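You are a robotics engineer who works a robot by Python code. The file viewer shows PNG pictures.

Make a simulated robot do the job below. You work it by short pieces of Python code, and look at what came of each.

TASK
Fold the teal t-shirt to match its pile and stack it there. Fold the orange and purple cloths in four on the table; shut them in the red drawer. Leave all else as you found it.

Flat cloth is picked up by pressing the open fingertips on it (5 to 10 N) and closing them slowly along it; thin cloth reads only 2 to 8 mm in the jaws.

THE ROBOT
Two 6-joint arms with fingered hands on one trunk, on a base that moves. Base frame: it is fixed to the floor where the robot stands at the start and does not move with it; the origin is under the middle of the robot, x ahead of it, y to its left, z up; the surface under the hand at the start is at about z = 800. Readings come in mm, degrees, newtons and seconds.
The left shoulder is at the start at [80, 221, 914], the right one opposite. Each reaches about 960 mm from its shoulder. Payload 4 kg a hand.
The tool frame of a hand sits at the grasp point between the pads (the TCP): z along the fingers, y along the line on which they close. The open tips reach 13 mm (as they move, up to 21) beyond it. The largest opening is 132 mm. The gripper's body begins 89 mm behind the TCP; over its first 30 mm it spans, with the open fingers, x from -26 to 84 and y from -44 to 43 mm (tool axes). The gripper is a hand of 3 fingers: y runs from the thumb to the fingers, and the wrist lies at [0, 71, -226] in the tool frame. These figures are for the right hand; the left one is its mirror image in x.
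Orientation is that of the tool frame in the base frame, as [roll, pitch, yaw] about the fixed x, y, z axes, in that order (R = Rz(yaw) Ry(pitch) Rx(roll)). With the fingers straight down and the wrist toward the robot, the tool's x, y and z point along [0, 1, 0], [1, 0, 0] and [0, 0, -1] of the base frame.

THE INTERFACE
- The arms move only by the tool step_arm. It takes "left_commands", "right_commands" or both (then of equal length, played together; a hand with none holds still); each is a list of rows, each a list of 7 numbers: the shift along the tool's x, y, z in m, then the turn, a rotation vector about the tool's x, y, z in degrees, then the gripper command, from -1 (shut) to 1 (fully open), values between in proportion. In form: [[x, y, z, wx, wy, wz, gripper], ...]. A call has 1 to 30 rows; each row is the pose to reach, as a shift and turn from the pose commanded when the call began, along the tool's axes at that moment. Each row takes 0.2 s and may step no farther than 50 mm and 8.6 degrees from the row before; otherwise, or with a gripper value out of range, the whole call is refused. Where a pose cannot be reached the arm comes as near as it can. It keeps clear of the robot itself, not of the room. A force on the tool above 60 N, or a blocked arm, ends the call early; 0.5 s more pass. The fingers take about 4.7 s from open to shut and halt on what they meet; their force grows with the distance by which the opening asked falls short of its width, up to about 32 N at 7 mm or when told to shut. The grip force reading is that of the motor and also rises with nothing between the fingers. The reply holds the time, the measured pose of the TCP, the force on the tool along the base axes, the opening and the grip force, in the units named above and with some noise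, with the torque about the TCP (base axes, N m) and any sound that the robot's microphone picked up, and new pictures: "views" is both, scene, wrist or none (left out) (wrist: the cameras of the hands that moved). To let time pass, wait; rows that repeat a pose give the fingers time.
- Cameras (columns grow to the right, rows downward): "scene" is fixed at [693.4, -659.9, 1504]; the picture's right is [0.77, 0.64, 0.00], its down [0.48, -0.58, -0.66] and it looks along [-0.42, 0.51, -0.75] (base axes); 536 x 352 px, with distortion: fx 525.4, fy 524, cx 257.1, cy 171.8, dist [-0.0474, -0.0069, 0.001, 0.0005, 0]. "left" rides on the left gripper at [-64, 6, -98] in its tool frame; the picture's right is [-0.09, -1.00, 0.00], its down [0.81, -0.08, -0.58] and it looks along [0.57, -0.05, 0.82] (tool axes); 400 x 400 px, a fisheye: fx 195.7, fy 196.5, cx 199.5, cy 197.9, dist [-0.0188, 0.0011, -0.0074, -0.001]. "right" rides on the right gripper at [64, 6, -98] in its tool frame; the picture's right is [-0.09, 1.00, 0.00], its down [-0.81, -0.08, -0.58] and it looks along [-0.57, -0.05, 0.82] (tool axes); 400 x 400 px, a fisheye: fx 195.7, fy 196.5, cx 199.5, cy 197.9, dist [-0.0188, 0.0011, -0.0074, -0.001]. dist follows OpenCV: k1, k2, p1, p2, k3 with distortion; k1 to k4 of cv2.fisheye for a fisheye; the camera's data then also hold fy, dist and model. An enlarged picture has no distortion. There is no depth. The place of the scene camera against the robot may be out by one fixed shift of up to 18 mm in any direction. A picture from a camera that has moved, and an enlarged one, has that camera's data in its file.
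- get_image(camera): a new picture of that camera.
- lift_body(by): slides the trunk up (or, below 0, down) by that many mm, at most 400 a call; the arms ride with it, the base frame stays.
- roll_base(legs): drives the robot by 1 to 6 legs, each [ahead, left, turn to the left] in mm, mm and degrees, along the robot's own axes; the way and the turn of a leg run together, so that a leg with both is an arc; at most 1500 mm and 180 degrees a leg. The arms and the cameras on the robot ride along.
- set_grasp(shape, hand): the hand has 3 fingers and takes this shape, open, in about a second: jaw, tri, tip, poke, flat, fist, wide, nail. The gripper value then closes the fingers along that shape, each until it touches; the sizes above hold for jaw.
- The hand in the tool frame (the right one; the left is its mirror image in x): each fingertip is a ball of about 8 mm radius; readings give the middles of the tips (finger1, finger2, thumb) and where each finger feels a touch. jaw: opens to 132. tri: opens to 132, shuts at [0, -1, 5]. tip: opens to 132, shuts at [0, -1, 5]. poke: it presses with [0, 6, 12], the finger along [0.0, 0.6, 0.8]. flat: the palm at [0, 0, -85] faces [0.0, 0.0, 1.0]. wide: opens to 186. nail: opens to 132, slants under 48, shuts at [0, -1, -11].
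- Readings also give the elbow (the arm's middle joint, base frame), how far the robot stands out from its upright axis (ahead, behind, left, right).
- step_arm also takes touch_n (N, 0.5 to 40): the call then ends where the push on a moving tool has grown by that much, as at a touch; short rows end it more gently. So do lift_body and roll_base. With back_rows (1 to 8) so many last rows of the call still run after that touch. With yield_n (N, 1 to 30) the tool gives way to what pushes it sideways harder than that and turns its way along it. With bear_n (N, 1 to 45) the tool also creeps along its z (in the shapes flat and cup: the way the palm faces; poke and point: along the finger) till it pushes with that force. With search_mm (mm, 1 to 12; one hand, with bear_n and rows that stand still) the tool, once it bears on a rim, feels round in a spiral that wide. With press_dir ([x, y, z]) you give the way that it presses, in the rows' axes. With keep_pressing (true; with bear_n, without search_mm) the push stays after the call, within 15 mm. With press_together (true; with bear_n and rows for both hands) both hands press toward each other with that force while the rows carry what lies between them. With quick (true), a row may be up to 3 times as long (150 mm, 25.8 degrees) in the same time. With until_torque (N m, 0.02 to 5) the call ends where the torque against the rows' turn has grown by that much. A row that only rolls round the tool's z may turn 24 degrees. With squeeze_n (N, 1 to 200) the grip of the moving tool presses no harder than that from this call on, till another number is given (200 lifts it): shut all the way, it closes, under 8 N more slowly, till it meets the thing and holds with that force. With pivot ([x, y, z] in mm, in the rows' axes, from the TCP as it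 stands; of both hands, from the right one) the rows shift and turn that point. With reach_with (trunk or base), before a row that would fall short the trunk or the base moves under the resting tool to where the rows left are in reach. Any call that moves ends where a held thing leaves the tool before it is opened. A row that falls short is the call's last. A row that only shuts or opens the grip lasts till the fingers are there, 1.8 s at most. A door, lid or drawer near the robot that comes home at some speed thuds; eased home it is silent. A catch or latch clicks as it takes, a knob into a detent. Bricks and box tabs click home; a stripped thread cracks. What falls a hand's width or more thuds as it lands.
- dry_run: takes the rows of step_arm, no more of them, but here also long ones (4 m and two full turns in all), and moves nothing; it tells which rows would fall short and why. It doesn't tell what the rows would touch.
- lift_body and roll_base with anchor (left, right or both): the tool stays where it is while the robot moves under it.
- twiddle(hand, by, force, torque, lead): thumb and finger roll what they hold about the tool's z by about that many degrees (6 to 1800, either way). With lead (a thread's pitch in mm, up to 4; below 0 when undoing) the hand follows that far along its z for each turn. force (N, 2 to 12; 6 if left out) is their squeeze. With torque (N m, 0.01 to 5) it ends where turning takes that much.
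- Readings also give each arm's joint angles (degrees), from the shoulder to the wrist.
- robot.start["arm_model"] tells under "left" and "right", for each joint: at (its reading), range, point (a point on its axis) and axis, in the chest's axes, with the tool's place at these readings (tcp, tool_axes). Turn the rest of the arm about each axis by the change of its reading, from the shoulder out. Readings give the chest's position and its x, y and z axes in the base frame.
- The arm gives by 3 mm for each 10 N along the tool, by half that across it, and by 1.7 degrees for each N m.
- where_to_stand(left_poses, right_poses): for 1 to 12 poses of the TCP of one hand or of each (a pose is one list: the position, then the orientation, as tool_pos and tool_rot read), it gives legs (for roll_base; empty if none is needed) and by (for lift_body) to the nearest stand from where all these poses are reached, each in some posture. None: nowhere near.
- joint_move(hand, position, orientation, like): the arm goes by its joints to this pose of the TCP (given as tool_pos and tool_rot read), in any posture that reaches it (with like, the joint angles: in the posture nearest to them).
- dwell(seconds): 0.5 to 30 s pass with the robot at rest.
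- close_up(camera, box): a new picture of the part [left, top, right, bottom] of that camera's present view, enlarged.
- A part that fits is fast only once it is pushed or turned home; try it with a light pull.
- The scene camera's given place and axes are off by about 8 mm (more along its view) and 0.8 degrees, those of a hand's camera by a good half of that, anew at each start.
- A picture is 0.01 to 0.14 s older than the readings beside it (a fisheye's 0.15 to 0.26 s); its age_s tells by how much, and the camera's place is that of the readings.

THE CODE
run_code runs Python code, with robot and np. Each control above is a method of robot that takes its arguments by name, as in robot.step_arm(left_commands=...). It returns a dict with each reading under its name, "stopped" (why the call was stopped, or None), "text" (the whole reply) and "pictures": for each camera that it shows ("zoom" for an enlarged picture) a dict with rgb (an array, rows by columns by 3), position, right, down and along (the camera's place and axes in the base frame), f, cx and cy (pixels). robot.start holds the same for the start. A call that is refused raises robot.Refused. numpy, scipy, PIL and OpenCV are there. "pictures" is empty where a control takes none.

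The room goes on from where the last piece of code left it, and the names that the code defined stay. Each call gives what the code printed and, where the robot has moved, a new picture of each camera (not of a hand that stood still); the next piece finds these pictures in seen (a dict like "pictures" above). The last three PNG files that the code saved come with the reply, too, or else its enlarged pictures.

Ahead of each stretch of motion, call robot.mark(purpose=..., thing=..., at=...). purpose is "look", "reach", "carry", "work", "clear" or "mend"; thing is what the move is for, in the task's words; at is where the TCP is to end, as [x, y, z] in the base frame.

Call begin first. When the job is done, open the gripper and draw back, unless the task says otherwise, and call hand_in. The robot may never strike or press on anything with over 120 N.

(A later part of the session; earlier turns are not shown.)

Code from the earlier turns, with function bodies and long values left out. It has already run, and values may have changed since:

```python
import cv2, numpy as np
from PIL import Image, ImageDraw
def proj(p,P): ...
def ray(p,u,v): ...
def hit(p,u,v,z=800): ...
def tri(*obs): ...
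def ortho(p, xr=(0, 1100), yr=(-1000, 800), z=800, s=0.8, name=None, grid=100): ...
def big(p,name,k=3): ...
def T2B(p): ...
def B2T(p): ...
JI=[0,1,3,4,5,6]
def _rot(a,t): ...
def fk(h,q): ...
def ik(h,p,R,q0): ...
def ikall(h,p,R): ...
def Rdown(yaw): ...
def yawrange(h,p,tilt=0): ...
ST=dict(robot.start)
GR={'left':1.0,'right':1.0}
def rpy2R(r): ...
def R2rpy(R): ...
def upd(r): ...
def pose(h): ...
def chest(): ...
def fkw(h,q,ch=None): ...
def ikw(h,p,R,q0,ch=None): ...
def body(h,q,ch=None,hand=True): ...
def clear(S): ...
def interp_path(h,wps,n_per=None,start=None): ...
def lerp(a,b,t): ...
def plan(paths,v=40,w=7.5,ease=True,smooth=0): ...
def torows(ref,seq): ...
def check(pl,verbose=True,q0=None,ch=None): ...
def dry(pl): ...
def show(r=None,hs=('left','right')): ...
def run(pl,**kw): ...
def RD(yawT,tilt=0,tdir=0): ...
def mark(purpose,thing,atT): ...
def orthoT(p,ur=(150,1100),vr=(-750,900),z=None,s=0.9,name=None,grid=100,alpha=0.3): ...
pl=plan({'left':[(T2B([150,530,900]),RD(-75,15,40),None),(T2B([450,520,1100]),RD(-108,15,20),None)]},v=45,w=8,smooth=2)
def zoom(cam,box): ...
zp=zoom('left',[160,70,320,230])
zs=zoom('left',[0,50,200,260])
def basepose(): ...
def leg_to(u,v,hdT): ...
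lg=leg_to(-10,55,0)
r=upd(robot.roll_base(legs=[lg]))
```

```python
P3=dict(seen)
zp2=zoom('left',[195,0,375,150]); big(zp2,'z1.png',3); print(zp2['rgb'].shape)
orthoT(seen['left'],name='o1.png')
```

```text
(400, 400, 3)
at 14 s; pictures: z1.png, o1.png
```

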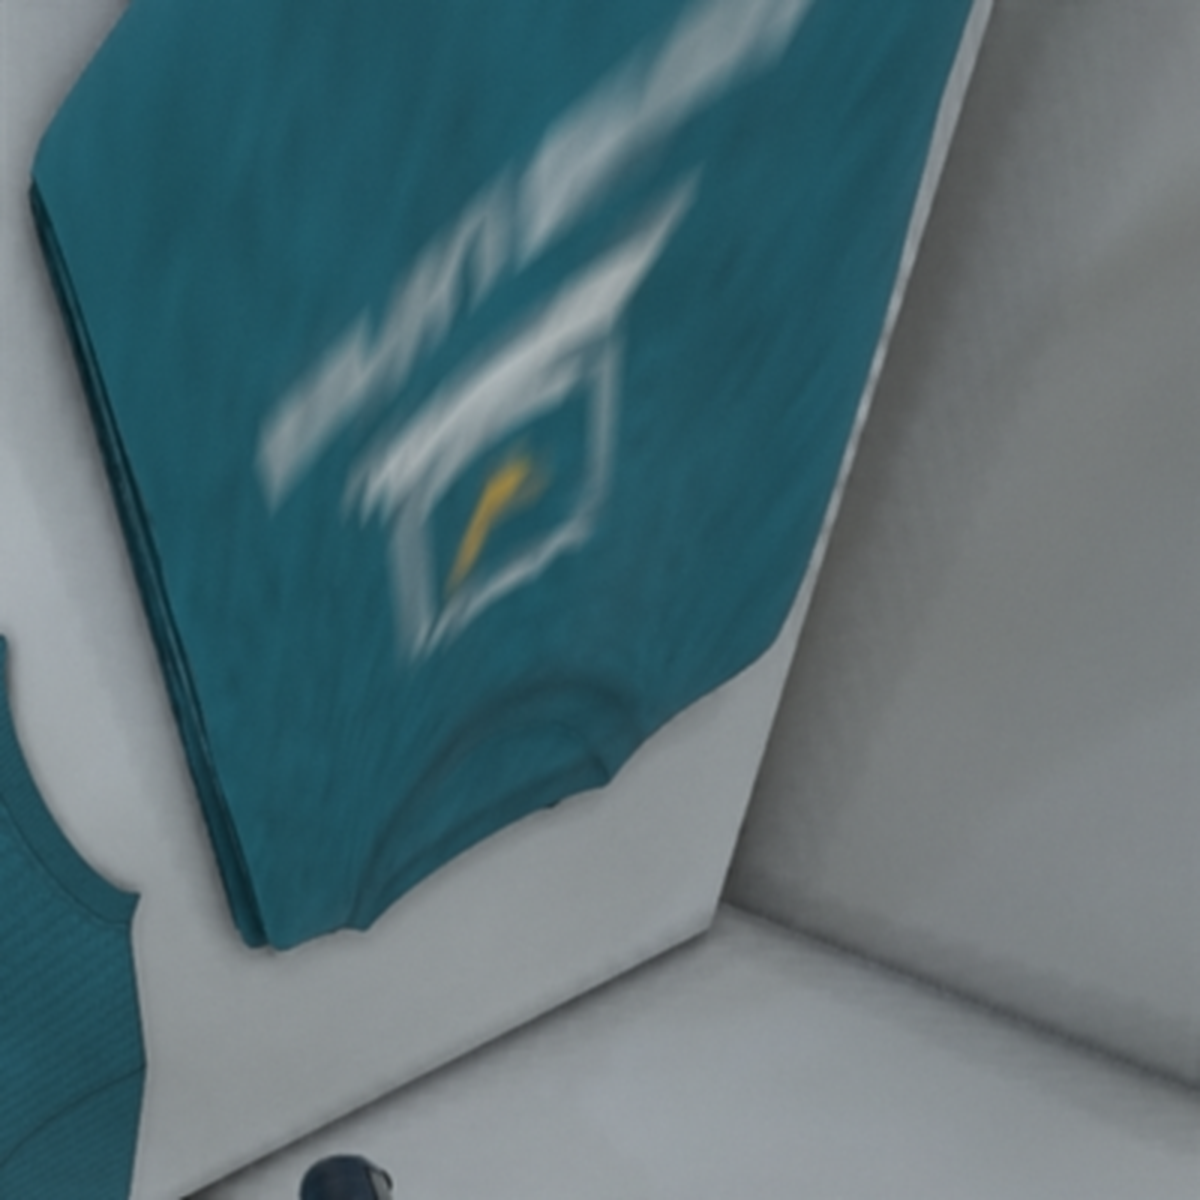

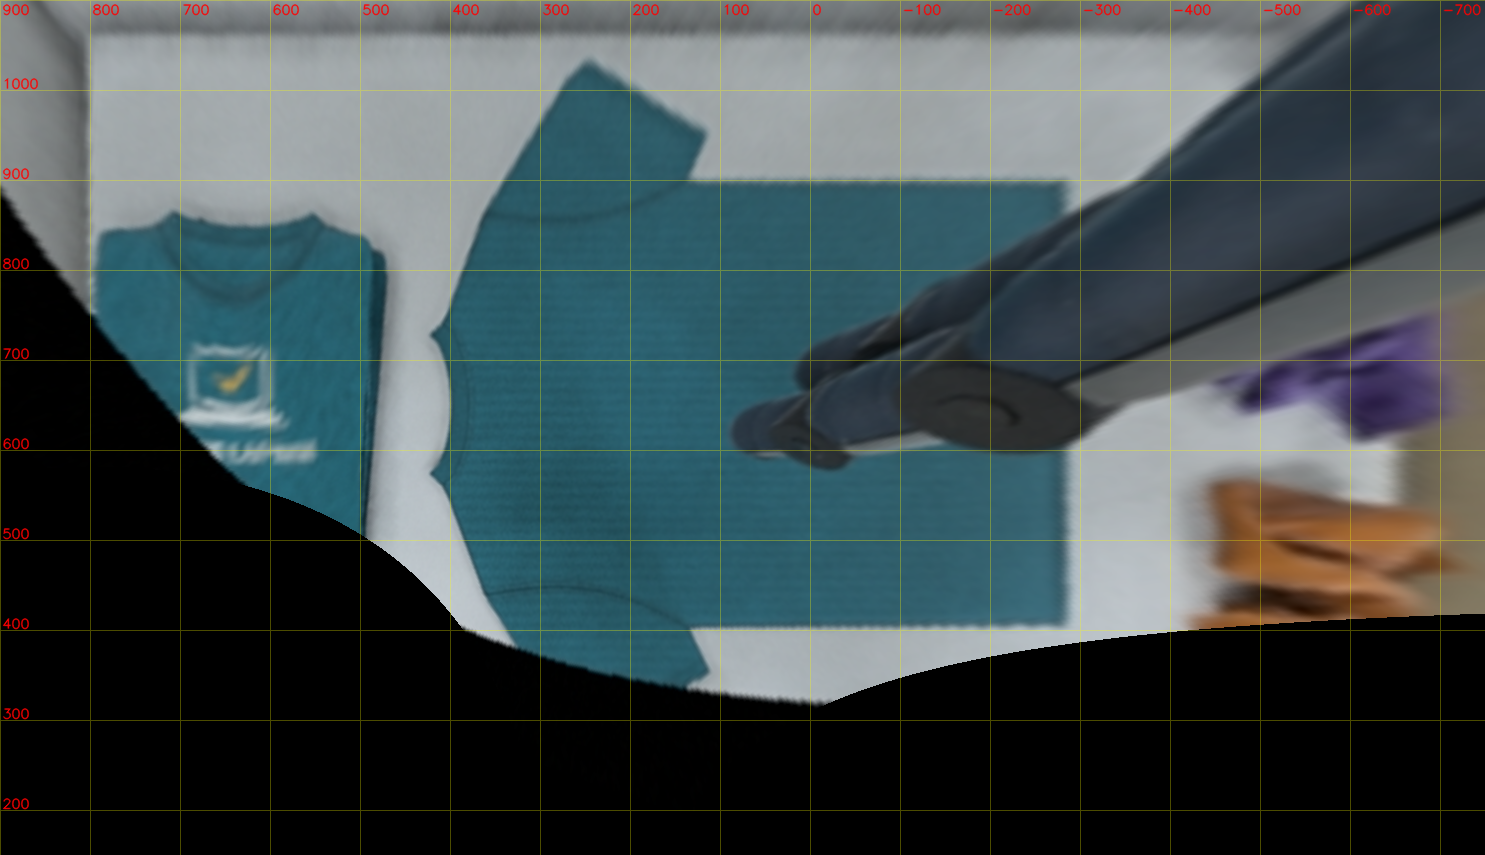

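```python
def tz(a,b,pa=None,pb=None,k=3):
    X,e=tri((pa,a[0]/k-.5+.5/k,a[1]/k-.5+.5/k),(pb,b[0]/k-.5+.5/k,b[1]/k-.5+.5/k)); return B2T(X),np.round(e,1)
for n,a,b in [('check',(522,780),(510,480)),('collarR',(378,1067),(367,930)),('collarL',(637,1007),(609,783)),('farR',(268,1070),(280,950)),('farL',(770,955),(778,640)),('nearR',(88,457),(33,172)),('tablecorner',(760,1138),(710,930)),('shirt collar',(106,955),(139,893)),('lowerR',(236,1045),(248,945))]:
    print(n,*tz(a,b,zp,zp2))
for n,a in [('nearR',(88,457)),('nearL',(938,255)),('farL',(772,958)),('farR',(258,1072)),('collarR',(378,1067)),('collarL',(637,1007)),('midL',(860,590)),('midR',(165,740)),('nearM',(520,322))]:
    print(n,B2T(hit(zp,a[0]/3-.33,a[1]/3-.33,828)))
sc=seen['scene']
for n,px in [('rear right',(160,70)),('front right',(172,100)),('black r',(195,70)),('black l',(241,70)),('front left',(263,70))]:
    print(n,B2T(hit(sc,*px,800)),B2T(sc['position']))
big(zoom('scene',[120,0,330,180]),'z1.png',2)
```

```text
check [661.2 629.  832.3] [0.6 0.6]
collarR [848.3 546.1 821.1] [1.3 1.3]
collarL [849.7 694.2 821.8] [1.3 1.3]
farR [812.8 486.7 831.8] [2. 2.]
farL [814.5 756.8 835.2] [1.4 1.4]
nearR [492.  493.3 829. ] [1.5 1.5]
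tablecorner [1073.4  809.1  796.8] [0.8 0.8]
shirt collar [728.1 424.5 803.3] [1.8 1.8]
lowerR [806.6 472.5 814.7] [2. 2.]
nearR [493.4 494.3 828. ]
nearL [503.3 763.6 828. ]
farL [828.9 764.6 828. ]
farR [819.7 481.9 828. ]
collarR [840.9 546.5 828. ]
collarL [843.2 692.3 828. ]
midL [615.2 764.4 828. ]
midR [601.  489.7 828. ]
nearM [489.5 632.9 828. ]
rear right [  -8.9 -103.6  800. ] [ 896.1 -336.5 1504. ]
front right [  95.6 -116.4  800. ] [ 896.1 -336.5 1504. ]
black r [ 26.3 -36.6 800. ] [ 896.1 -336.5 1504. ]
black l [ 72.2  51.4 800. ] [ 896.1 -336.5 1504. ]
front left [ 94.1  93.5 800. ] [ 896.1 -336.5 1504. ]
at 14 s; pictures: z1.png
```

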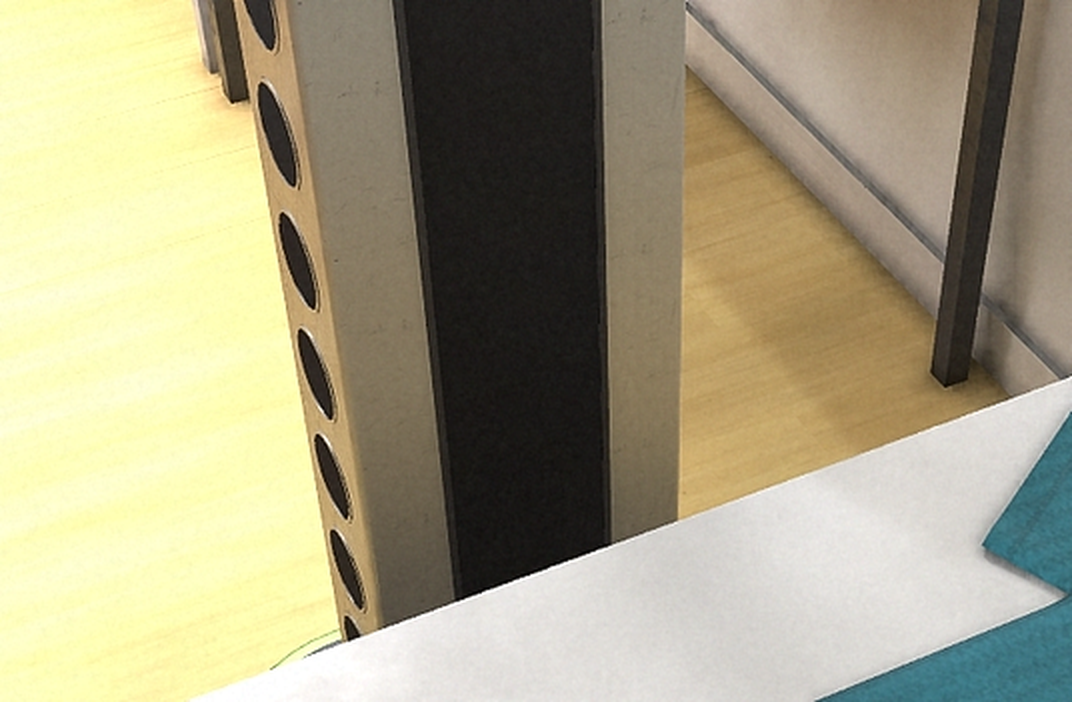

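```python
qR=[0,20,0,90,15,-80,150]; qL=np.array(ST['left_joint angles'])
for P,yaw in[([425,-255,930],-172),([425,-255,805],-172),([515,-255,910],-172),([610,-255,820],-172)]:
    q,e=ikw('right',T2B(P),RD(yaw),qR); print('R',P,q[JI].round(),round(e,1),clear(body('right',q,hand=False)))
for P,yaw in[([310,240,930],-155),([310,240,805],-155),([510,240,1000],-165),([715,240,820],-172)]:
    q,e=ikw('left',T2B(P),RD(yaw),qL); print('L',P,q[JI].round(),round(e,1),clear(body('left',q,hand=False)))
print(ST['right_fingertips'])
```

```text
R [425, -255, 930] [ 19.  -0. 136.  18. -99. 161.] 0.0 {'table': 142, 'wallL': 932, 'wallR': 317, 'wallB': 584}
R [425, -255, 805] [ 19. -10. 122.  18. -76. 154.] 0.0 {'table': 79, 'wallL': 910, 'wallR': 317, 'wallB': 585}
R [515, -255, 910] [ 15.  10. 120.  15. -91. 162.] 0.0 {'table': 110, 'wallL': 943, 'wallR': 317, 'wallB': 494}
R [610, -255, 820] [ 12.  17.  93.  14. -72. 160.] 0.0 {'table': 94, 'wallL': 944, 'wallR': 317, 'wallB': 400}
L [310, 240, 930] [ -23.  -14.  147.  -31. -106. -149.] 25.4 {'table': 181, 'wallL': 457, 'wallR': 792, 'wallB': 677}
L [310, 240, 805] [ -21.  -29.  136.  -28.  -78. -135.] 0.0 {'table': 80, 'wallL': 423, 'wallR': 810, 'wallB': 699}
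L [510, 240, 1000] [  -9.   17.  128.  -16. -107. -166.] 0.0 {'table': 105, 'wallL': 496, 'wallR': 821, 'wallB': 499}
L [715, 240, 820] [  -5.   32.   69.   -9.  -62. -166.] 0.0 {'table': 94, 'wallL': 494, 'wallR': 830, 'wallB': 294}
[[12.0, 74.1, 5.3], [-11.7, 73.5, 4.3], [-0.6, -74.7, 3.7]]
at 14 s; pictures: none, as the robot has not moved
```

```python
def jmove(h,PT,R,like):
    return upd(robot.joint_move(hand=h,position=[float(x) for x in T2B(PT)],orientation=[float(x) for x in R2rpy(R)],like=[float(x) for x in like]))
mark('reach','teal t-shirt',[430,-255,940])
try:
    r=jmove('right',[430,-255,940],RD(-172),[19,0,0,136,18,-99,161]); show(r)
except robot.Refused as e: print('refused',e)
```

```text
left T [ 606.7  357.9 1100.9] yaw -131 z [ 26.  -1. -97.] F [-0.4 -0.1  2.2] w 132.0 gf 0.1 q [   4.   34.  119.  -26. -106. -149.]
right T [ 429.8 -254.8  939.7] yaw -172 z [  -0.    0. -100.] F [ 0.2 -0.3  0. ] w 132.0 gf 0.0 q [  19.    1.  136.   18. -100.  162.]
t 21.1 chestT [  -7.7   58.4 1313.3] base [9.5, 60.6, -23.2]
at 21 s; pictures: scene, right
```

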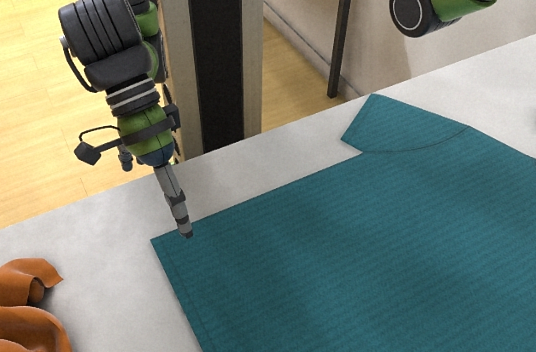

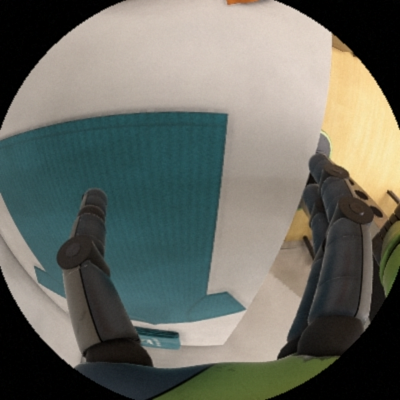

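```python
P4=dict(seen)
def tips(h):
    p,R=pose(h); return np.array(ST[h+'_fingertips'])@R.T+p
def drawtips(p,hs,name,k=3):
    im=np.array(Image.fromarray(p['rgb']).resize((p['rgb'].shape[1]*k,p['rgb'].shape[0]*k),Image.LANCZOS))
    for h in hs:
        for X in tips(h):
            uv=proj(p,X); rr=np.linalg.norm(proj(p,X+8*np.array(p['right']))-uv)
            if uv[0]>-1e3: cv2.circle(im,tuple(((uv+.5)*k).round().astype(int)),max(2,int(rr*k)),(255,255,0),1,cv2.LINE_AA)
    Image.fromarray(im).save(name)
drawtips(seen['right'],['right'],'z1.png',3)
zz=zoom('scene',[100,130,230,260]); drawtips(zz,['right'],'z2.png',2)
orthoT(seen['right'],ur=(250,700),vr=(-400,200),s=2,name='o1.png',grid=50)
print(B2T(hit(seen['scene'],150.3,239.3)))
```

```text
[ 397.3 -271.1  800. ]
at 21 s; pictures: z1.png, z2.png, o1.png
```

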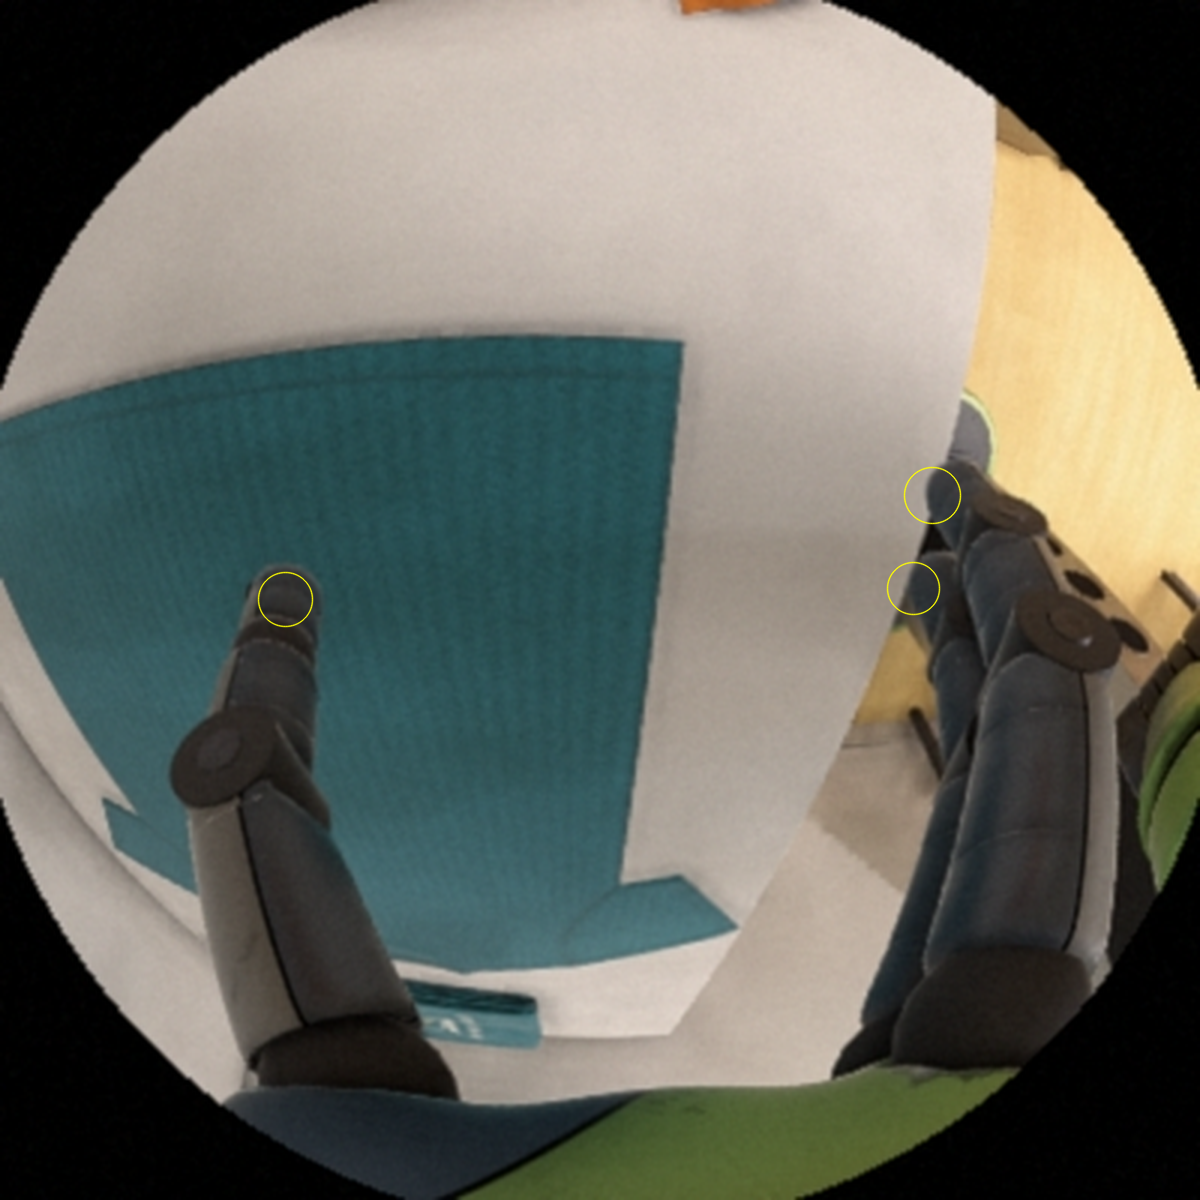

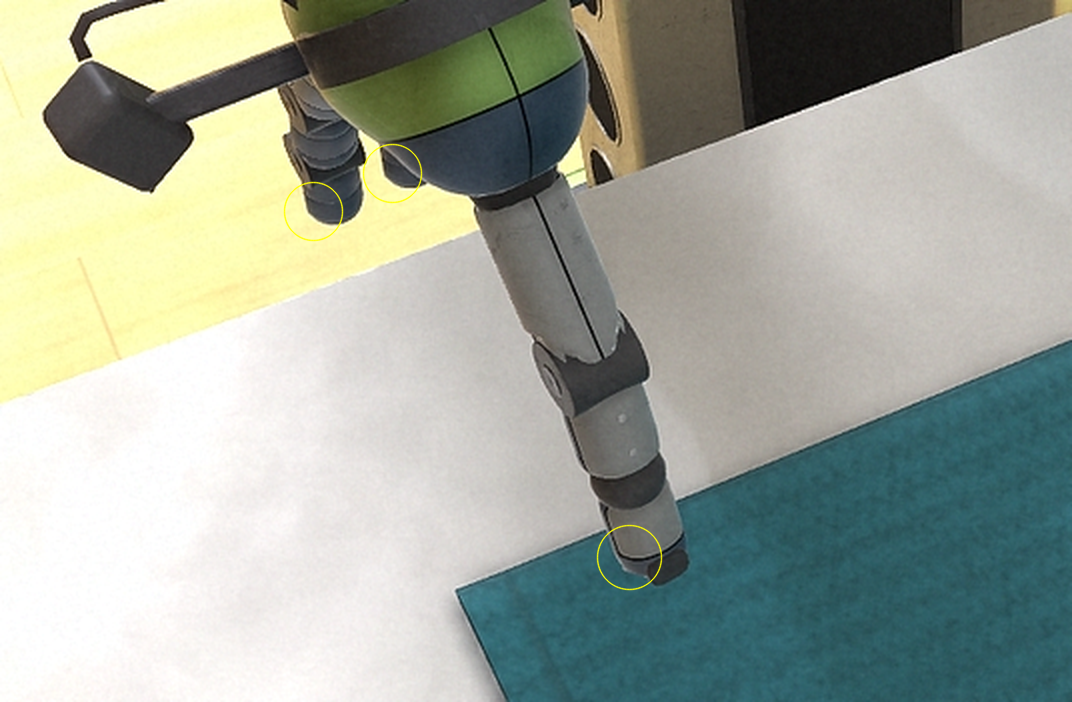

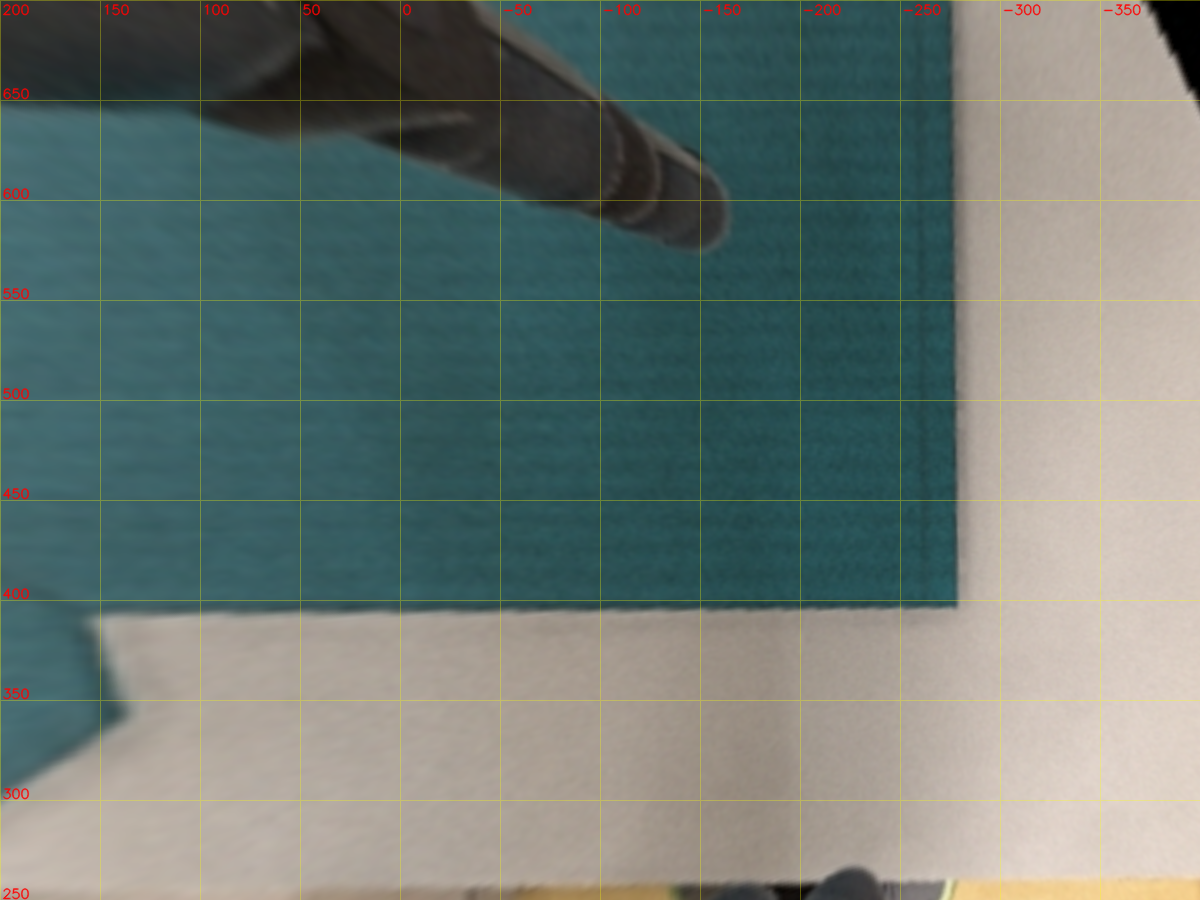

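```python
def G(w): return 2*w/132-1
pl=plan({'left':[(T2B([400,280,960]),RD(-150,4,0),G(60)),(T2B([312,240,865]),RD(-160),G(44))],
         'right':[(T2B([430,-255,890]),RD(-172),G(60)),(T2B([431,-253,850]),RD(-172),G(44))]},v=35,w=6,smooth=2); check(pl)
mark('reach','teal t-shirt',[312,240,865])
r=run(pl); show(r); print(ST['left_fingertips'],ST['right_fingertips'])
```

```text
left rows 13 ikerr 0.0 jump 6 clear {'table': 103, 'wallL': 405, 'wallR': 815, 'wallB': 451} 
   qmin [ -20.  -26.  121.  -26. -107. -156.] qmax [   3.   31.  146.  -24.  -86. -146.] end [ -20.  -26.  145.  -24.  -86. -146.]
right rows 13 ikerr 0.0 jump 2 clear {'table': 125, 'wallL': 917, 'wallR': 317, 'wallB': 579} 
   qmin [ 19.  -7. 127.  17. -99. 157.] qmax [ 19.   1. 135.  18. -84. 161.] end [ 19.  -7. 127.  17. -84. 157.]
   arm-arm 303
left T [311.5 239.9 865. ] yaw -160 z [  -0.    0. -100.] F [-0.5 -0.1  1.4] w 45.8 gf 0.0 q [ -20.  -26.  145.  -24.  -86. -146.]
right T [ 431.  -253.4  850.4] yaw -172 z [  -0.    0. -100.] F [-0.2 -0.1  0.4] w 44.0 gf 0.0 q [ 19.  -7. 127.  17. -84. 157.]
t 24.6 chestT [  -9.8   58.4 1313.3] base [9.5, 60.6, -23.2]
[[-12.3, 30.3, 5.3], [11.8, 30.6, 4.8], [-0.2, -30.7, 3.9]] [[12.1, 29.4, 5.8], [-12.1, 29.8, 5.5], [-0.4, -30.4, 3.3]]
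at 25 s; pictures: scene, right, left
```

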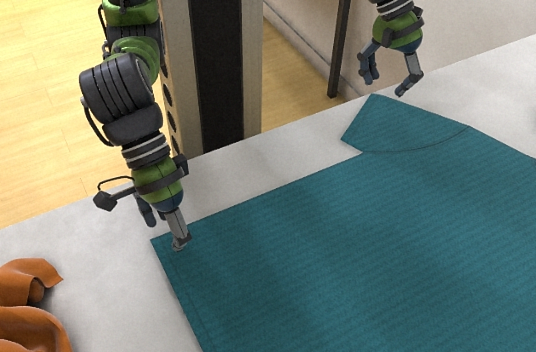

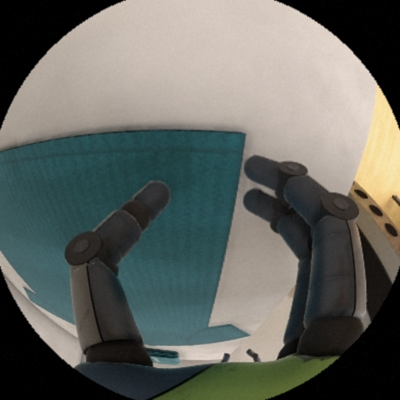

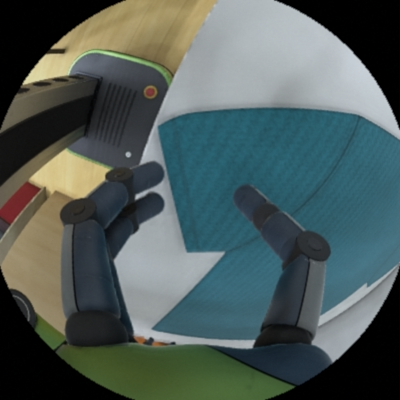

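```python
def orthoM(p,ur,vr,s,name,pts=(),z=None,grid=50,r=8):
    orthoT(p,ur=ur,vr=vr,s=s,name=name,grid=grid,z=z,alpha=0.25); im=np.array(Image.open(name))
    for X in pts: cv2.circle(im,(int(round((vr[1]-X[1])*s)),int(round((ur[1]-X[0])*s))),int(r*s),(255,0,255),1,cv2.LINE_AA)
    Image.fromarray(im).save(name)
P5=dict(seen)
orthoM(seen['left'],(230,480),(80,400),3,'o1.png',B2T(tips('left')))
orthoM(seen['right'],(330,580),(-350,-30),3,'o2.png',B2T(tips('right')))
drawtips(seen['left'],['left'],'z1.png',2)
```

```text
at 25 s; pictures: o1.png, o2.png, z1.png
```

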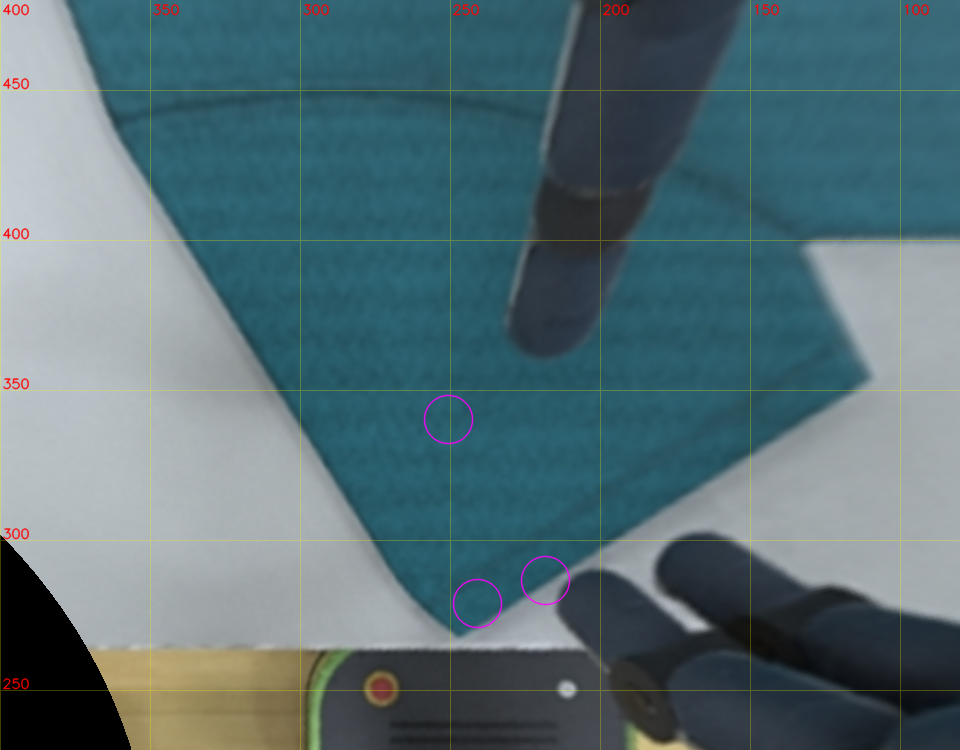

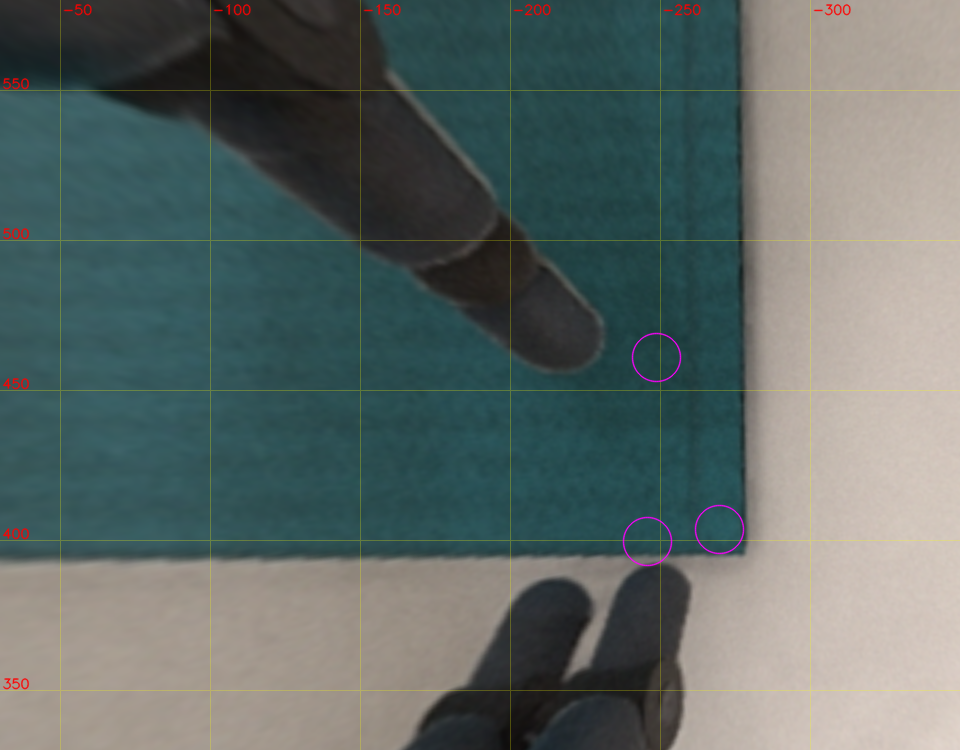

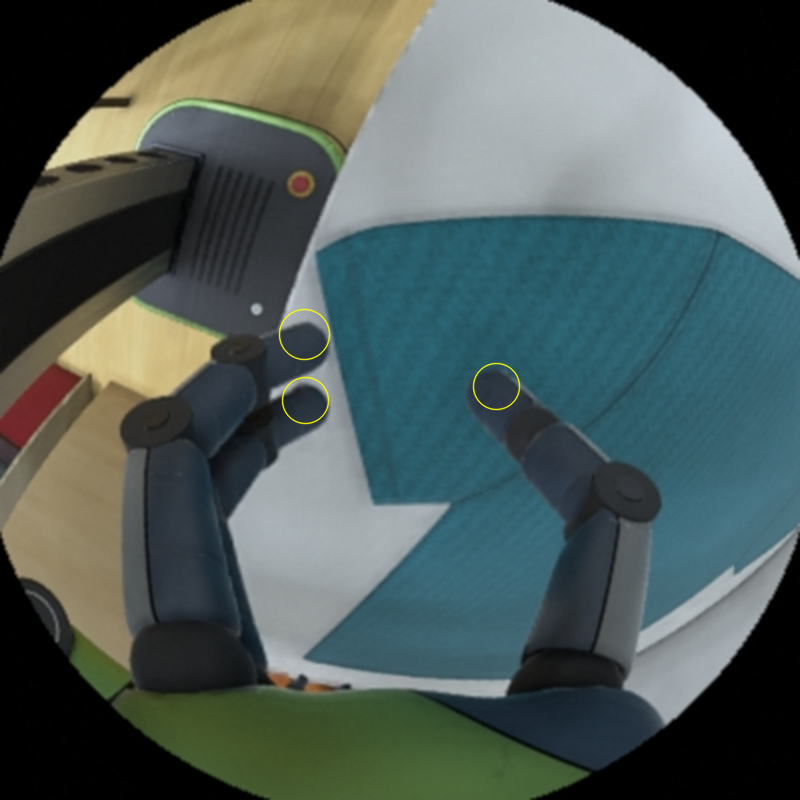

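```python
def still(hs,gs,**kw):
    a={h+'_commands':[[0,0,0,0,0,0,float(g)] for g in (gs[h] if isinstance(gs,dict) else gs)] for h in hs}
    r=upd(robot.step_arm(**a,**kw))
    for h in hs: GR[h]=a[h+'_commands'][-1][6]
    return r
pl=plan({'left':[(T2B([318,238,821]),RD(-156),None)],'right':[(T2B([433,-251,821]),RD(-172),None)]},v=18)
mark('reach','teal t-shirt',[318,238,813])
r=run(pl); show(r)
r=still(['left','right'],[G(44)]*7,bear_n=7); print(r['text']); show(r)
```

```text
left T [317.7 237.5 821.3] yaw -156 z [  -0.   -0. -100.] F [-0.8  0.   1. ] w 46.0 gf 0.0 q [ -21.  -27.  138.  -27.  -81. -138.]
right T [ 432.6 -251.1  821. ] yaw -172 z [  -0.    0. -100.] F [-0.2 -0.6  0.4] w 43.8 gf 0.0 q [ 18.  -8. 123.  17. -79. 156.]
t 25.8 chestT [  -9.8   58.4 1313.4] base [9.5, 60.6, -23.2]
clock: 27.8
left_tool_pos: [385.6, 95.0, 815.6]
left_tool_rot: [179.9, -0.1, -89.1]
left_ft_force: [-0.6, 0.2, 2.7]
left_mean force: [-0.57, 0.02, 2.01]
left_moment: [0.0, -0.04, 0.0]
left_gripper_width: 41.6
left_grasp_force: 7.2
left_shape: jaw
left_fingertips: [[-11.6, 27.9, 5.6], [12.1, 28.3, 4.7], [0.2, -27.9, 3.0]]
left_joint angles: [-20.5, -27.4, 0.0, 136.9, -27.2, -79.9, -137.7]
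left_elbow: [73.0, 326.0, 963.0]
right_tool_pos: [300.5, -400.0, 815.4]
right_tool_rot: [-179.9, 0.0, -105.0]
right_ft_force: [-1.5, -0.2, 6.2]
right_mean force: [-0.92, -0.39, 4.81]
right_moment: [0.05, 0.0, 0.02]
right_gripper_width: 44.4
right_grasp_force: 0.1
right_shape: jaw
right_fingertips: [[12.1, 29.4, 5.8], [-12.1, 29.8, 5.5], [-0.1, -30.7, 3.9]]
right_joint angles: [18.3, -8.5, 0.0, 122.5, 17.1, -77.4, 155.3]
right_elbow: [-14.0, -164.0, 937.0]
left joints allow a turn about the tool's z of: [20.0, -50.0]
right joints allow a turn about the tool's z of: [10.0, -70.0]
trunk travel left (down, up): [-566.0, 274.0]
robot x, y, heading: [9.5, 60.6, -23.2]
stands out: [520.0, 290.0, 340.0, 400.0]
chest position: [13.1, 58.2, 1313.4]
chest axes: [[0.9193, -0.3936, -0.0002], [0.3936, 0.9193, -0.0001], [0.0002, 0.0, 1.0]]
left T [317.8 238.1 815.6] yaw -156 z [  -0.   -0. -100.] F [-0.6 -0.1  2.7] w 41.6 gf 7.2 q [ -20.  -27.  137.  -27.  -80. -138.]
right T [ 432.9 -250.8  815.4] yaw -172 z [   0.    0. -100.] F [-1.3 -0.8  6.2] w 44.4 gf 0.1 q [ 18.  -8. 122.  17. -77. 155.]
t 27.8 chestT [ -10.7   58.7 1313.4] base [9.5, 60.6, -23.2]
at 28 s; pictures: scene, right, left
```

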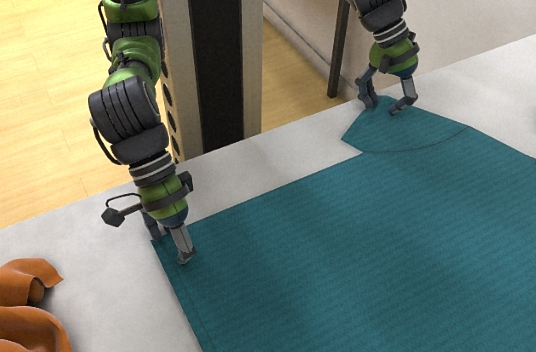

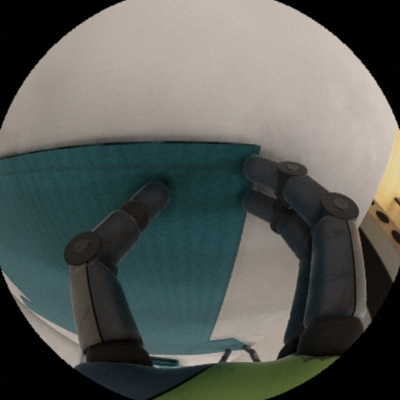

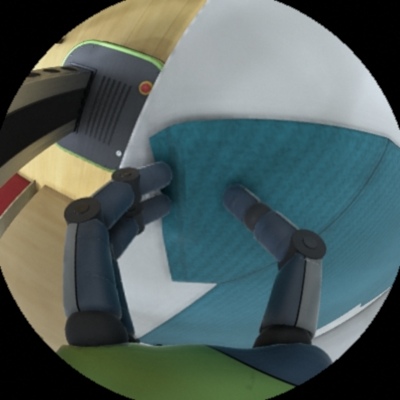

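```python
mark('work','teal t-shirt',[318,238,813])
n=5
r=upd(robot.step_arm(left_commands=[[0,0,0,-1.8,0,0,G(42)]]*n,right_commands=[[0,0,0,-1.5,0,0,G(44)]]*n,bear_n=8)); show(r); print(r['text'][:900])
```

```text
left T [317.4 238.  815.2] yaw -156 z [  -2.   -1. -100.] F [-1.8 -0.6  7.6] w 42.9 gf 0.1 q [ -19.  -27.  137.  -26.  -81. -139.]
right T [ 433.3 -250.9  815.9] yaw -172 z [  -1.   -1. -100.] F [0.  1.2 8.4] w 44.2 gf 0.0 q [ 18.  -8. 122.  16. -78. 156.]
t 30.1 chestT [ -10.9   58.8 1313.4] base [9.5, 60.6, -23.2]
clock: 30.1
left_tool_pos: [385.2, 95.1, 815.2]
left_tool_rot: [178.4, -0.2, -89.1]
left_ft_force: [-1.9, 0.2, 7.6]
left_mean force: [-1.26, 0.05, 5.52]
left_moment: [0.0, -0.15, -0.01]
left_gripper_width: 42.9
left_grasp_force: 0.1
left_shape: jaw
left_fingertips: [[-11.6, 29.9, 4.9], [11.9, 30.4, 5.1], [0.8, -30.6, 4.1]]
left_joint angles: [-19.3, -26.7, 0.0, 136.7, -25.5, -81.0, -139.1]
left_elbow: [74.0, 320.0, 961.0]
right_tool_pos: [300.8, -400.2, 815.9]
right_tool_rot: [179.2, -0.4, -104.9]
right_ft_force: [0.5, 1.1, 8.4]
right_mean force: [0.06, 0.59, 8.13]
right_moment: [-0.05, -0.26, 0.06]
right_gripper_width: 44.2
right_grasp_force: 0.0
right_shape: jaw
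right_fingertips: [[12.1, 29.4, 5.8], [-12.1, 29.8, 5.5], [-0.1, -30.7, 3.9]]
right_joint angles: [17.7, -8.0, 0.0, 122.2, 16.1, -78.3, 155.7]
right_elbow: [-11.0, -167.0, 937.0]
left joints allow a turn about the tool's z of:
at 30 s; pictures: scene, left
```

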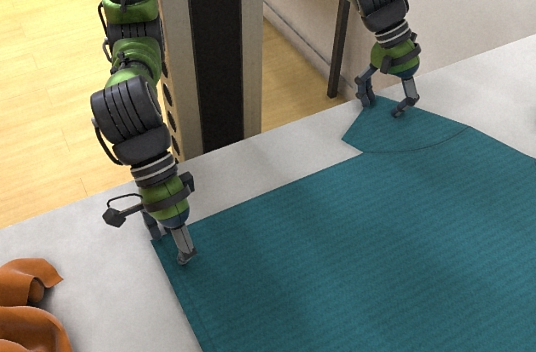

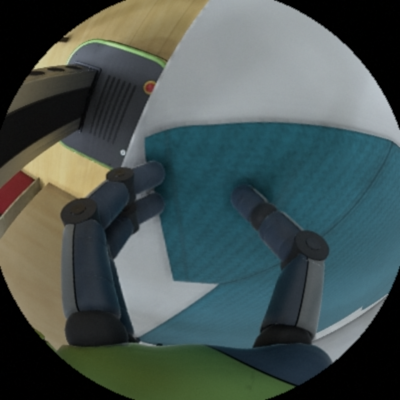

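```python
gs=list(np.linspace(G(38),-1,9))+[-1,-1]
r=still(['left','right'],gs,bear_n=8); print(r['text']); show(r)
a=zoom('left',[110,110,290,290]); b=zoom('right',[120,110,300,290])
Image.fromarray(np.hstack([a['rgb'],b['rgb']])).resize((1600,800),Image.LANCZOS).save('z1.png')
```

```text
clock: 35.7
left_tool_pos: [385.3, 95.0, 812.8]
left_tool_rot: [178.4, -0.3, -89.1]
left_ft_force: [-0.6, -0.5, 7.5]
left_mean force: [-0.54, 0.01, 7.45]
left_moment: [-0.09, -0.06, -0.01]
left_gripper_width: 7.9
left_grasp_force: 32.1
left_shape: jaw
left_fingertips: [[-11.3, 4.7, 1.8], [12.0, 7.8, 2.5], [-0.4, -6.1, 0.3]]
left_joint angles: [-19.1, -26.8, 0.0, 136.3, -25.4, -80.3, -139.0]
left_elbow: [73.0, 321.0, 962.0]
right_tool_pos: [299.9, -400.1, 812.4]
right_tool_rot: [178.5, -0.5, -105.0]
right_ft_force: [-1.4, 0.6, 8.0]
right_mean force: [-0.51, 0.3, 7.23]
right_moment: [0.01, 0.03, 0.01]
right_gripper_width: 7.7
right_grasp_force: 32.6
right_shape: jaw
right_fingertips: [[12.2, 7.5, 2.9], [-12.3, 8.1, 3.0], [-0.2, -4.4, -0.2]]
right_joint angles: [17.5, -7.9, 0.0, 121.6, 15.7, -78.4, 155.9]
right_elbow: [-11.0, -167.0, 937.0]
left joints allow a turn about the tool's z of: [20.0, -50.0]
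right joints allow a turn about the tool's z of: [10.0, -70.0]
trunk travel left (down, up): [-566.0, 274.0]
robot x, y, heading: [9.5, 60.6, -23.2]
stands out: [500.0, 290.0, 330.0, 400.0]
chest position: [12.6, 58.3, 1313.4]
chest axes: [[0.9193, -0.3936, 0.0002], [0.3936, 0.9193, 0.0], [-0.0002, 0.0001, 1.0]]
left T [317.6 238.  812.8] yaw -156 z [  -2.   -2. -100.] F [-0.4 -0.7  7.5] w 7.9 gf 32.1 q [ -19.  -27.  136.  -25.  -80. -139.]
right T [ 432.4 -251.1  812.4] yaw -172 z [  -2.   -1. -100.] F [-1.5  0.   8. ] w 7.7 gf 32.6 q [ 18.  -8. 122.  16. -78. 156.]
t 35.7 chestT [ -11.2   58.6 1313.4] base [9.5, 60.6, -23.2]
at 36 s; pictures: scene, right, left, z1.png
```

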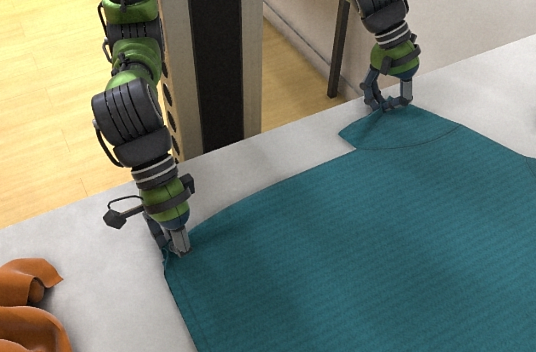

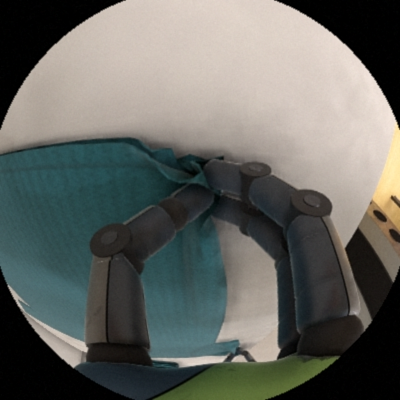

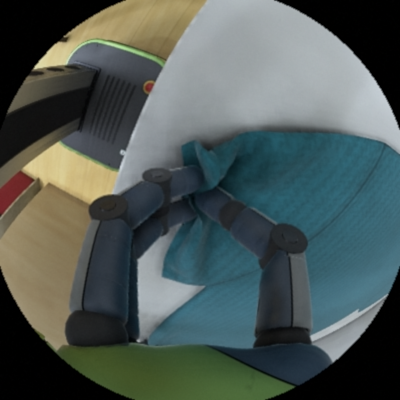

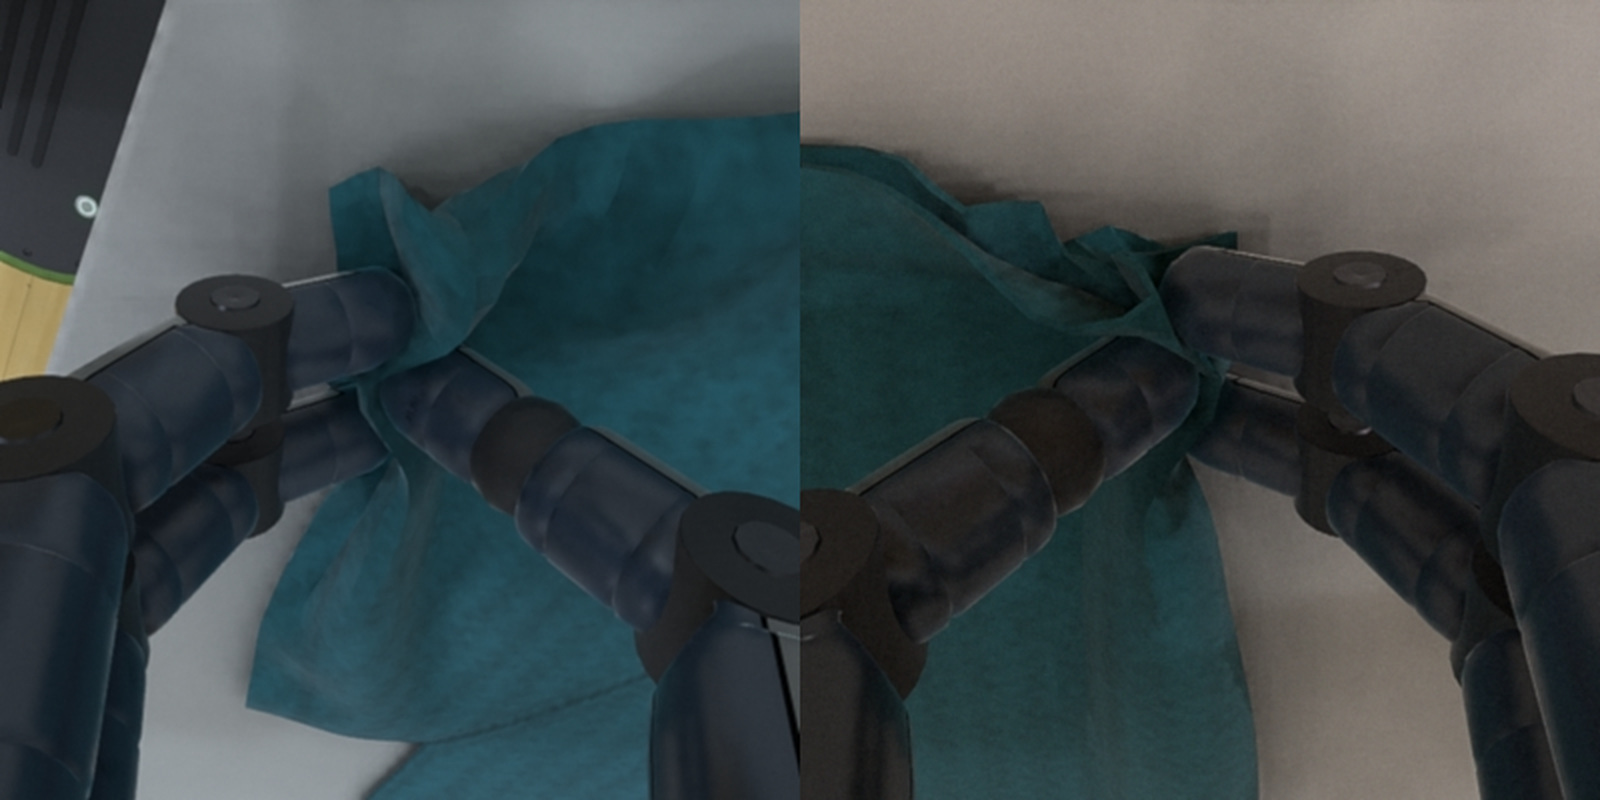

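```python
orthoT(seen['scene'],ur=(230,850),vr=(-400,500),s=1.5,name='o1.png',grid=50)
orthoT(seen['left'],ur=(230,1080),vr=(-400,500),s=1.2,name='o2.png',grid=50)
big(zoom('scene',[120,190,240,300]),'z1.png',2)
```

```text
at 36 s; pictures: o1.png, o2.png, z1.png
```

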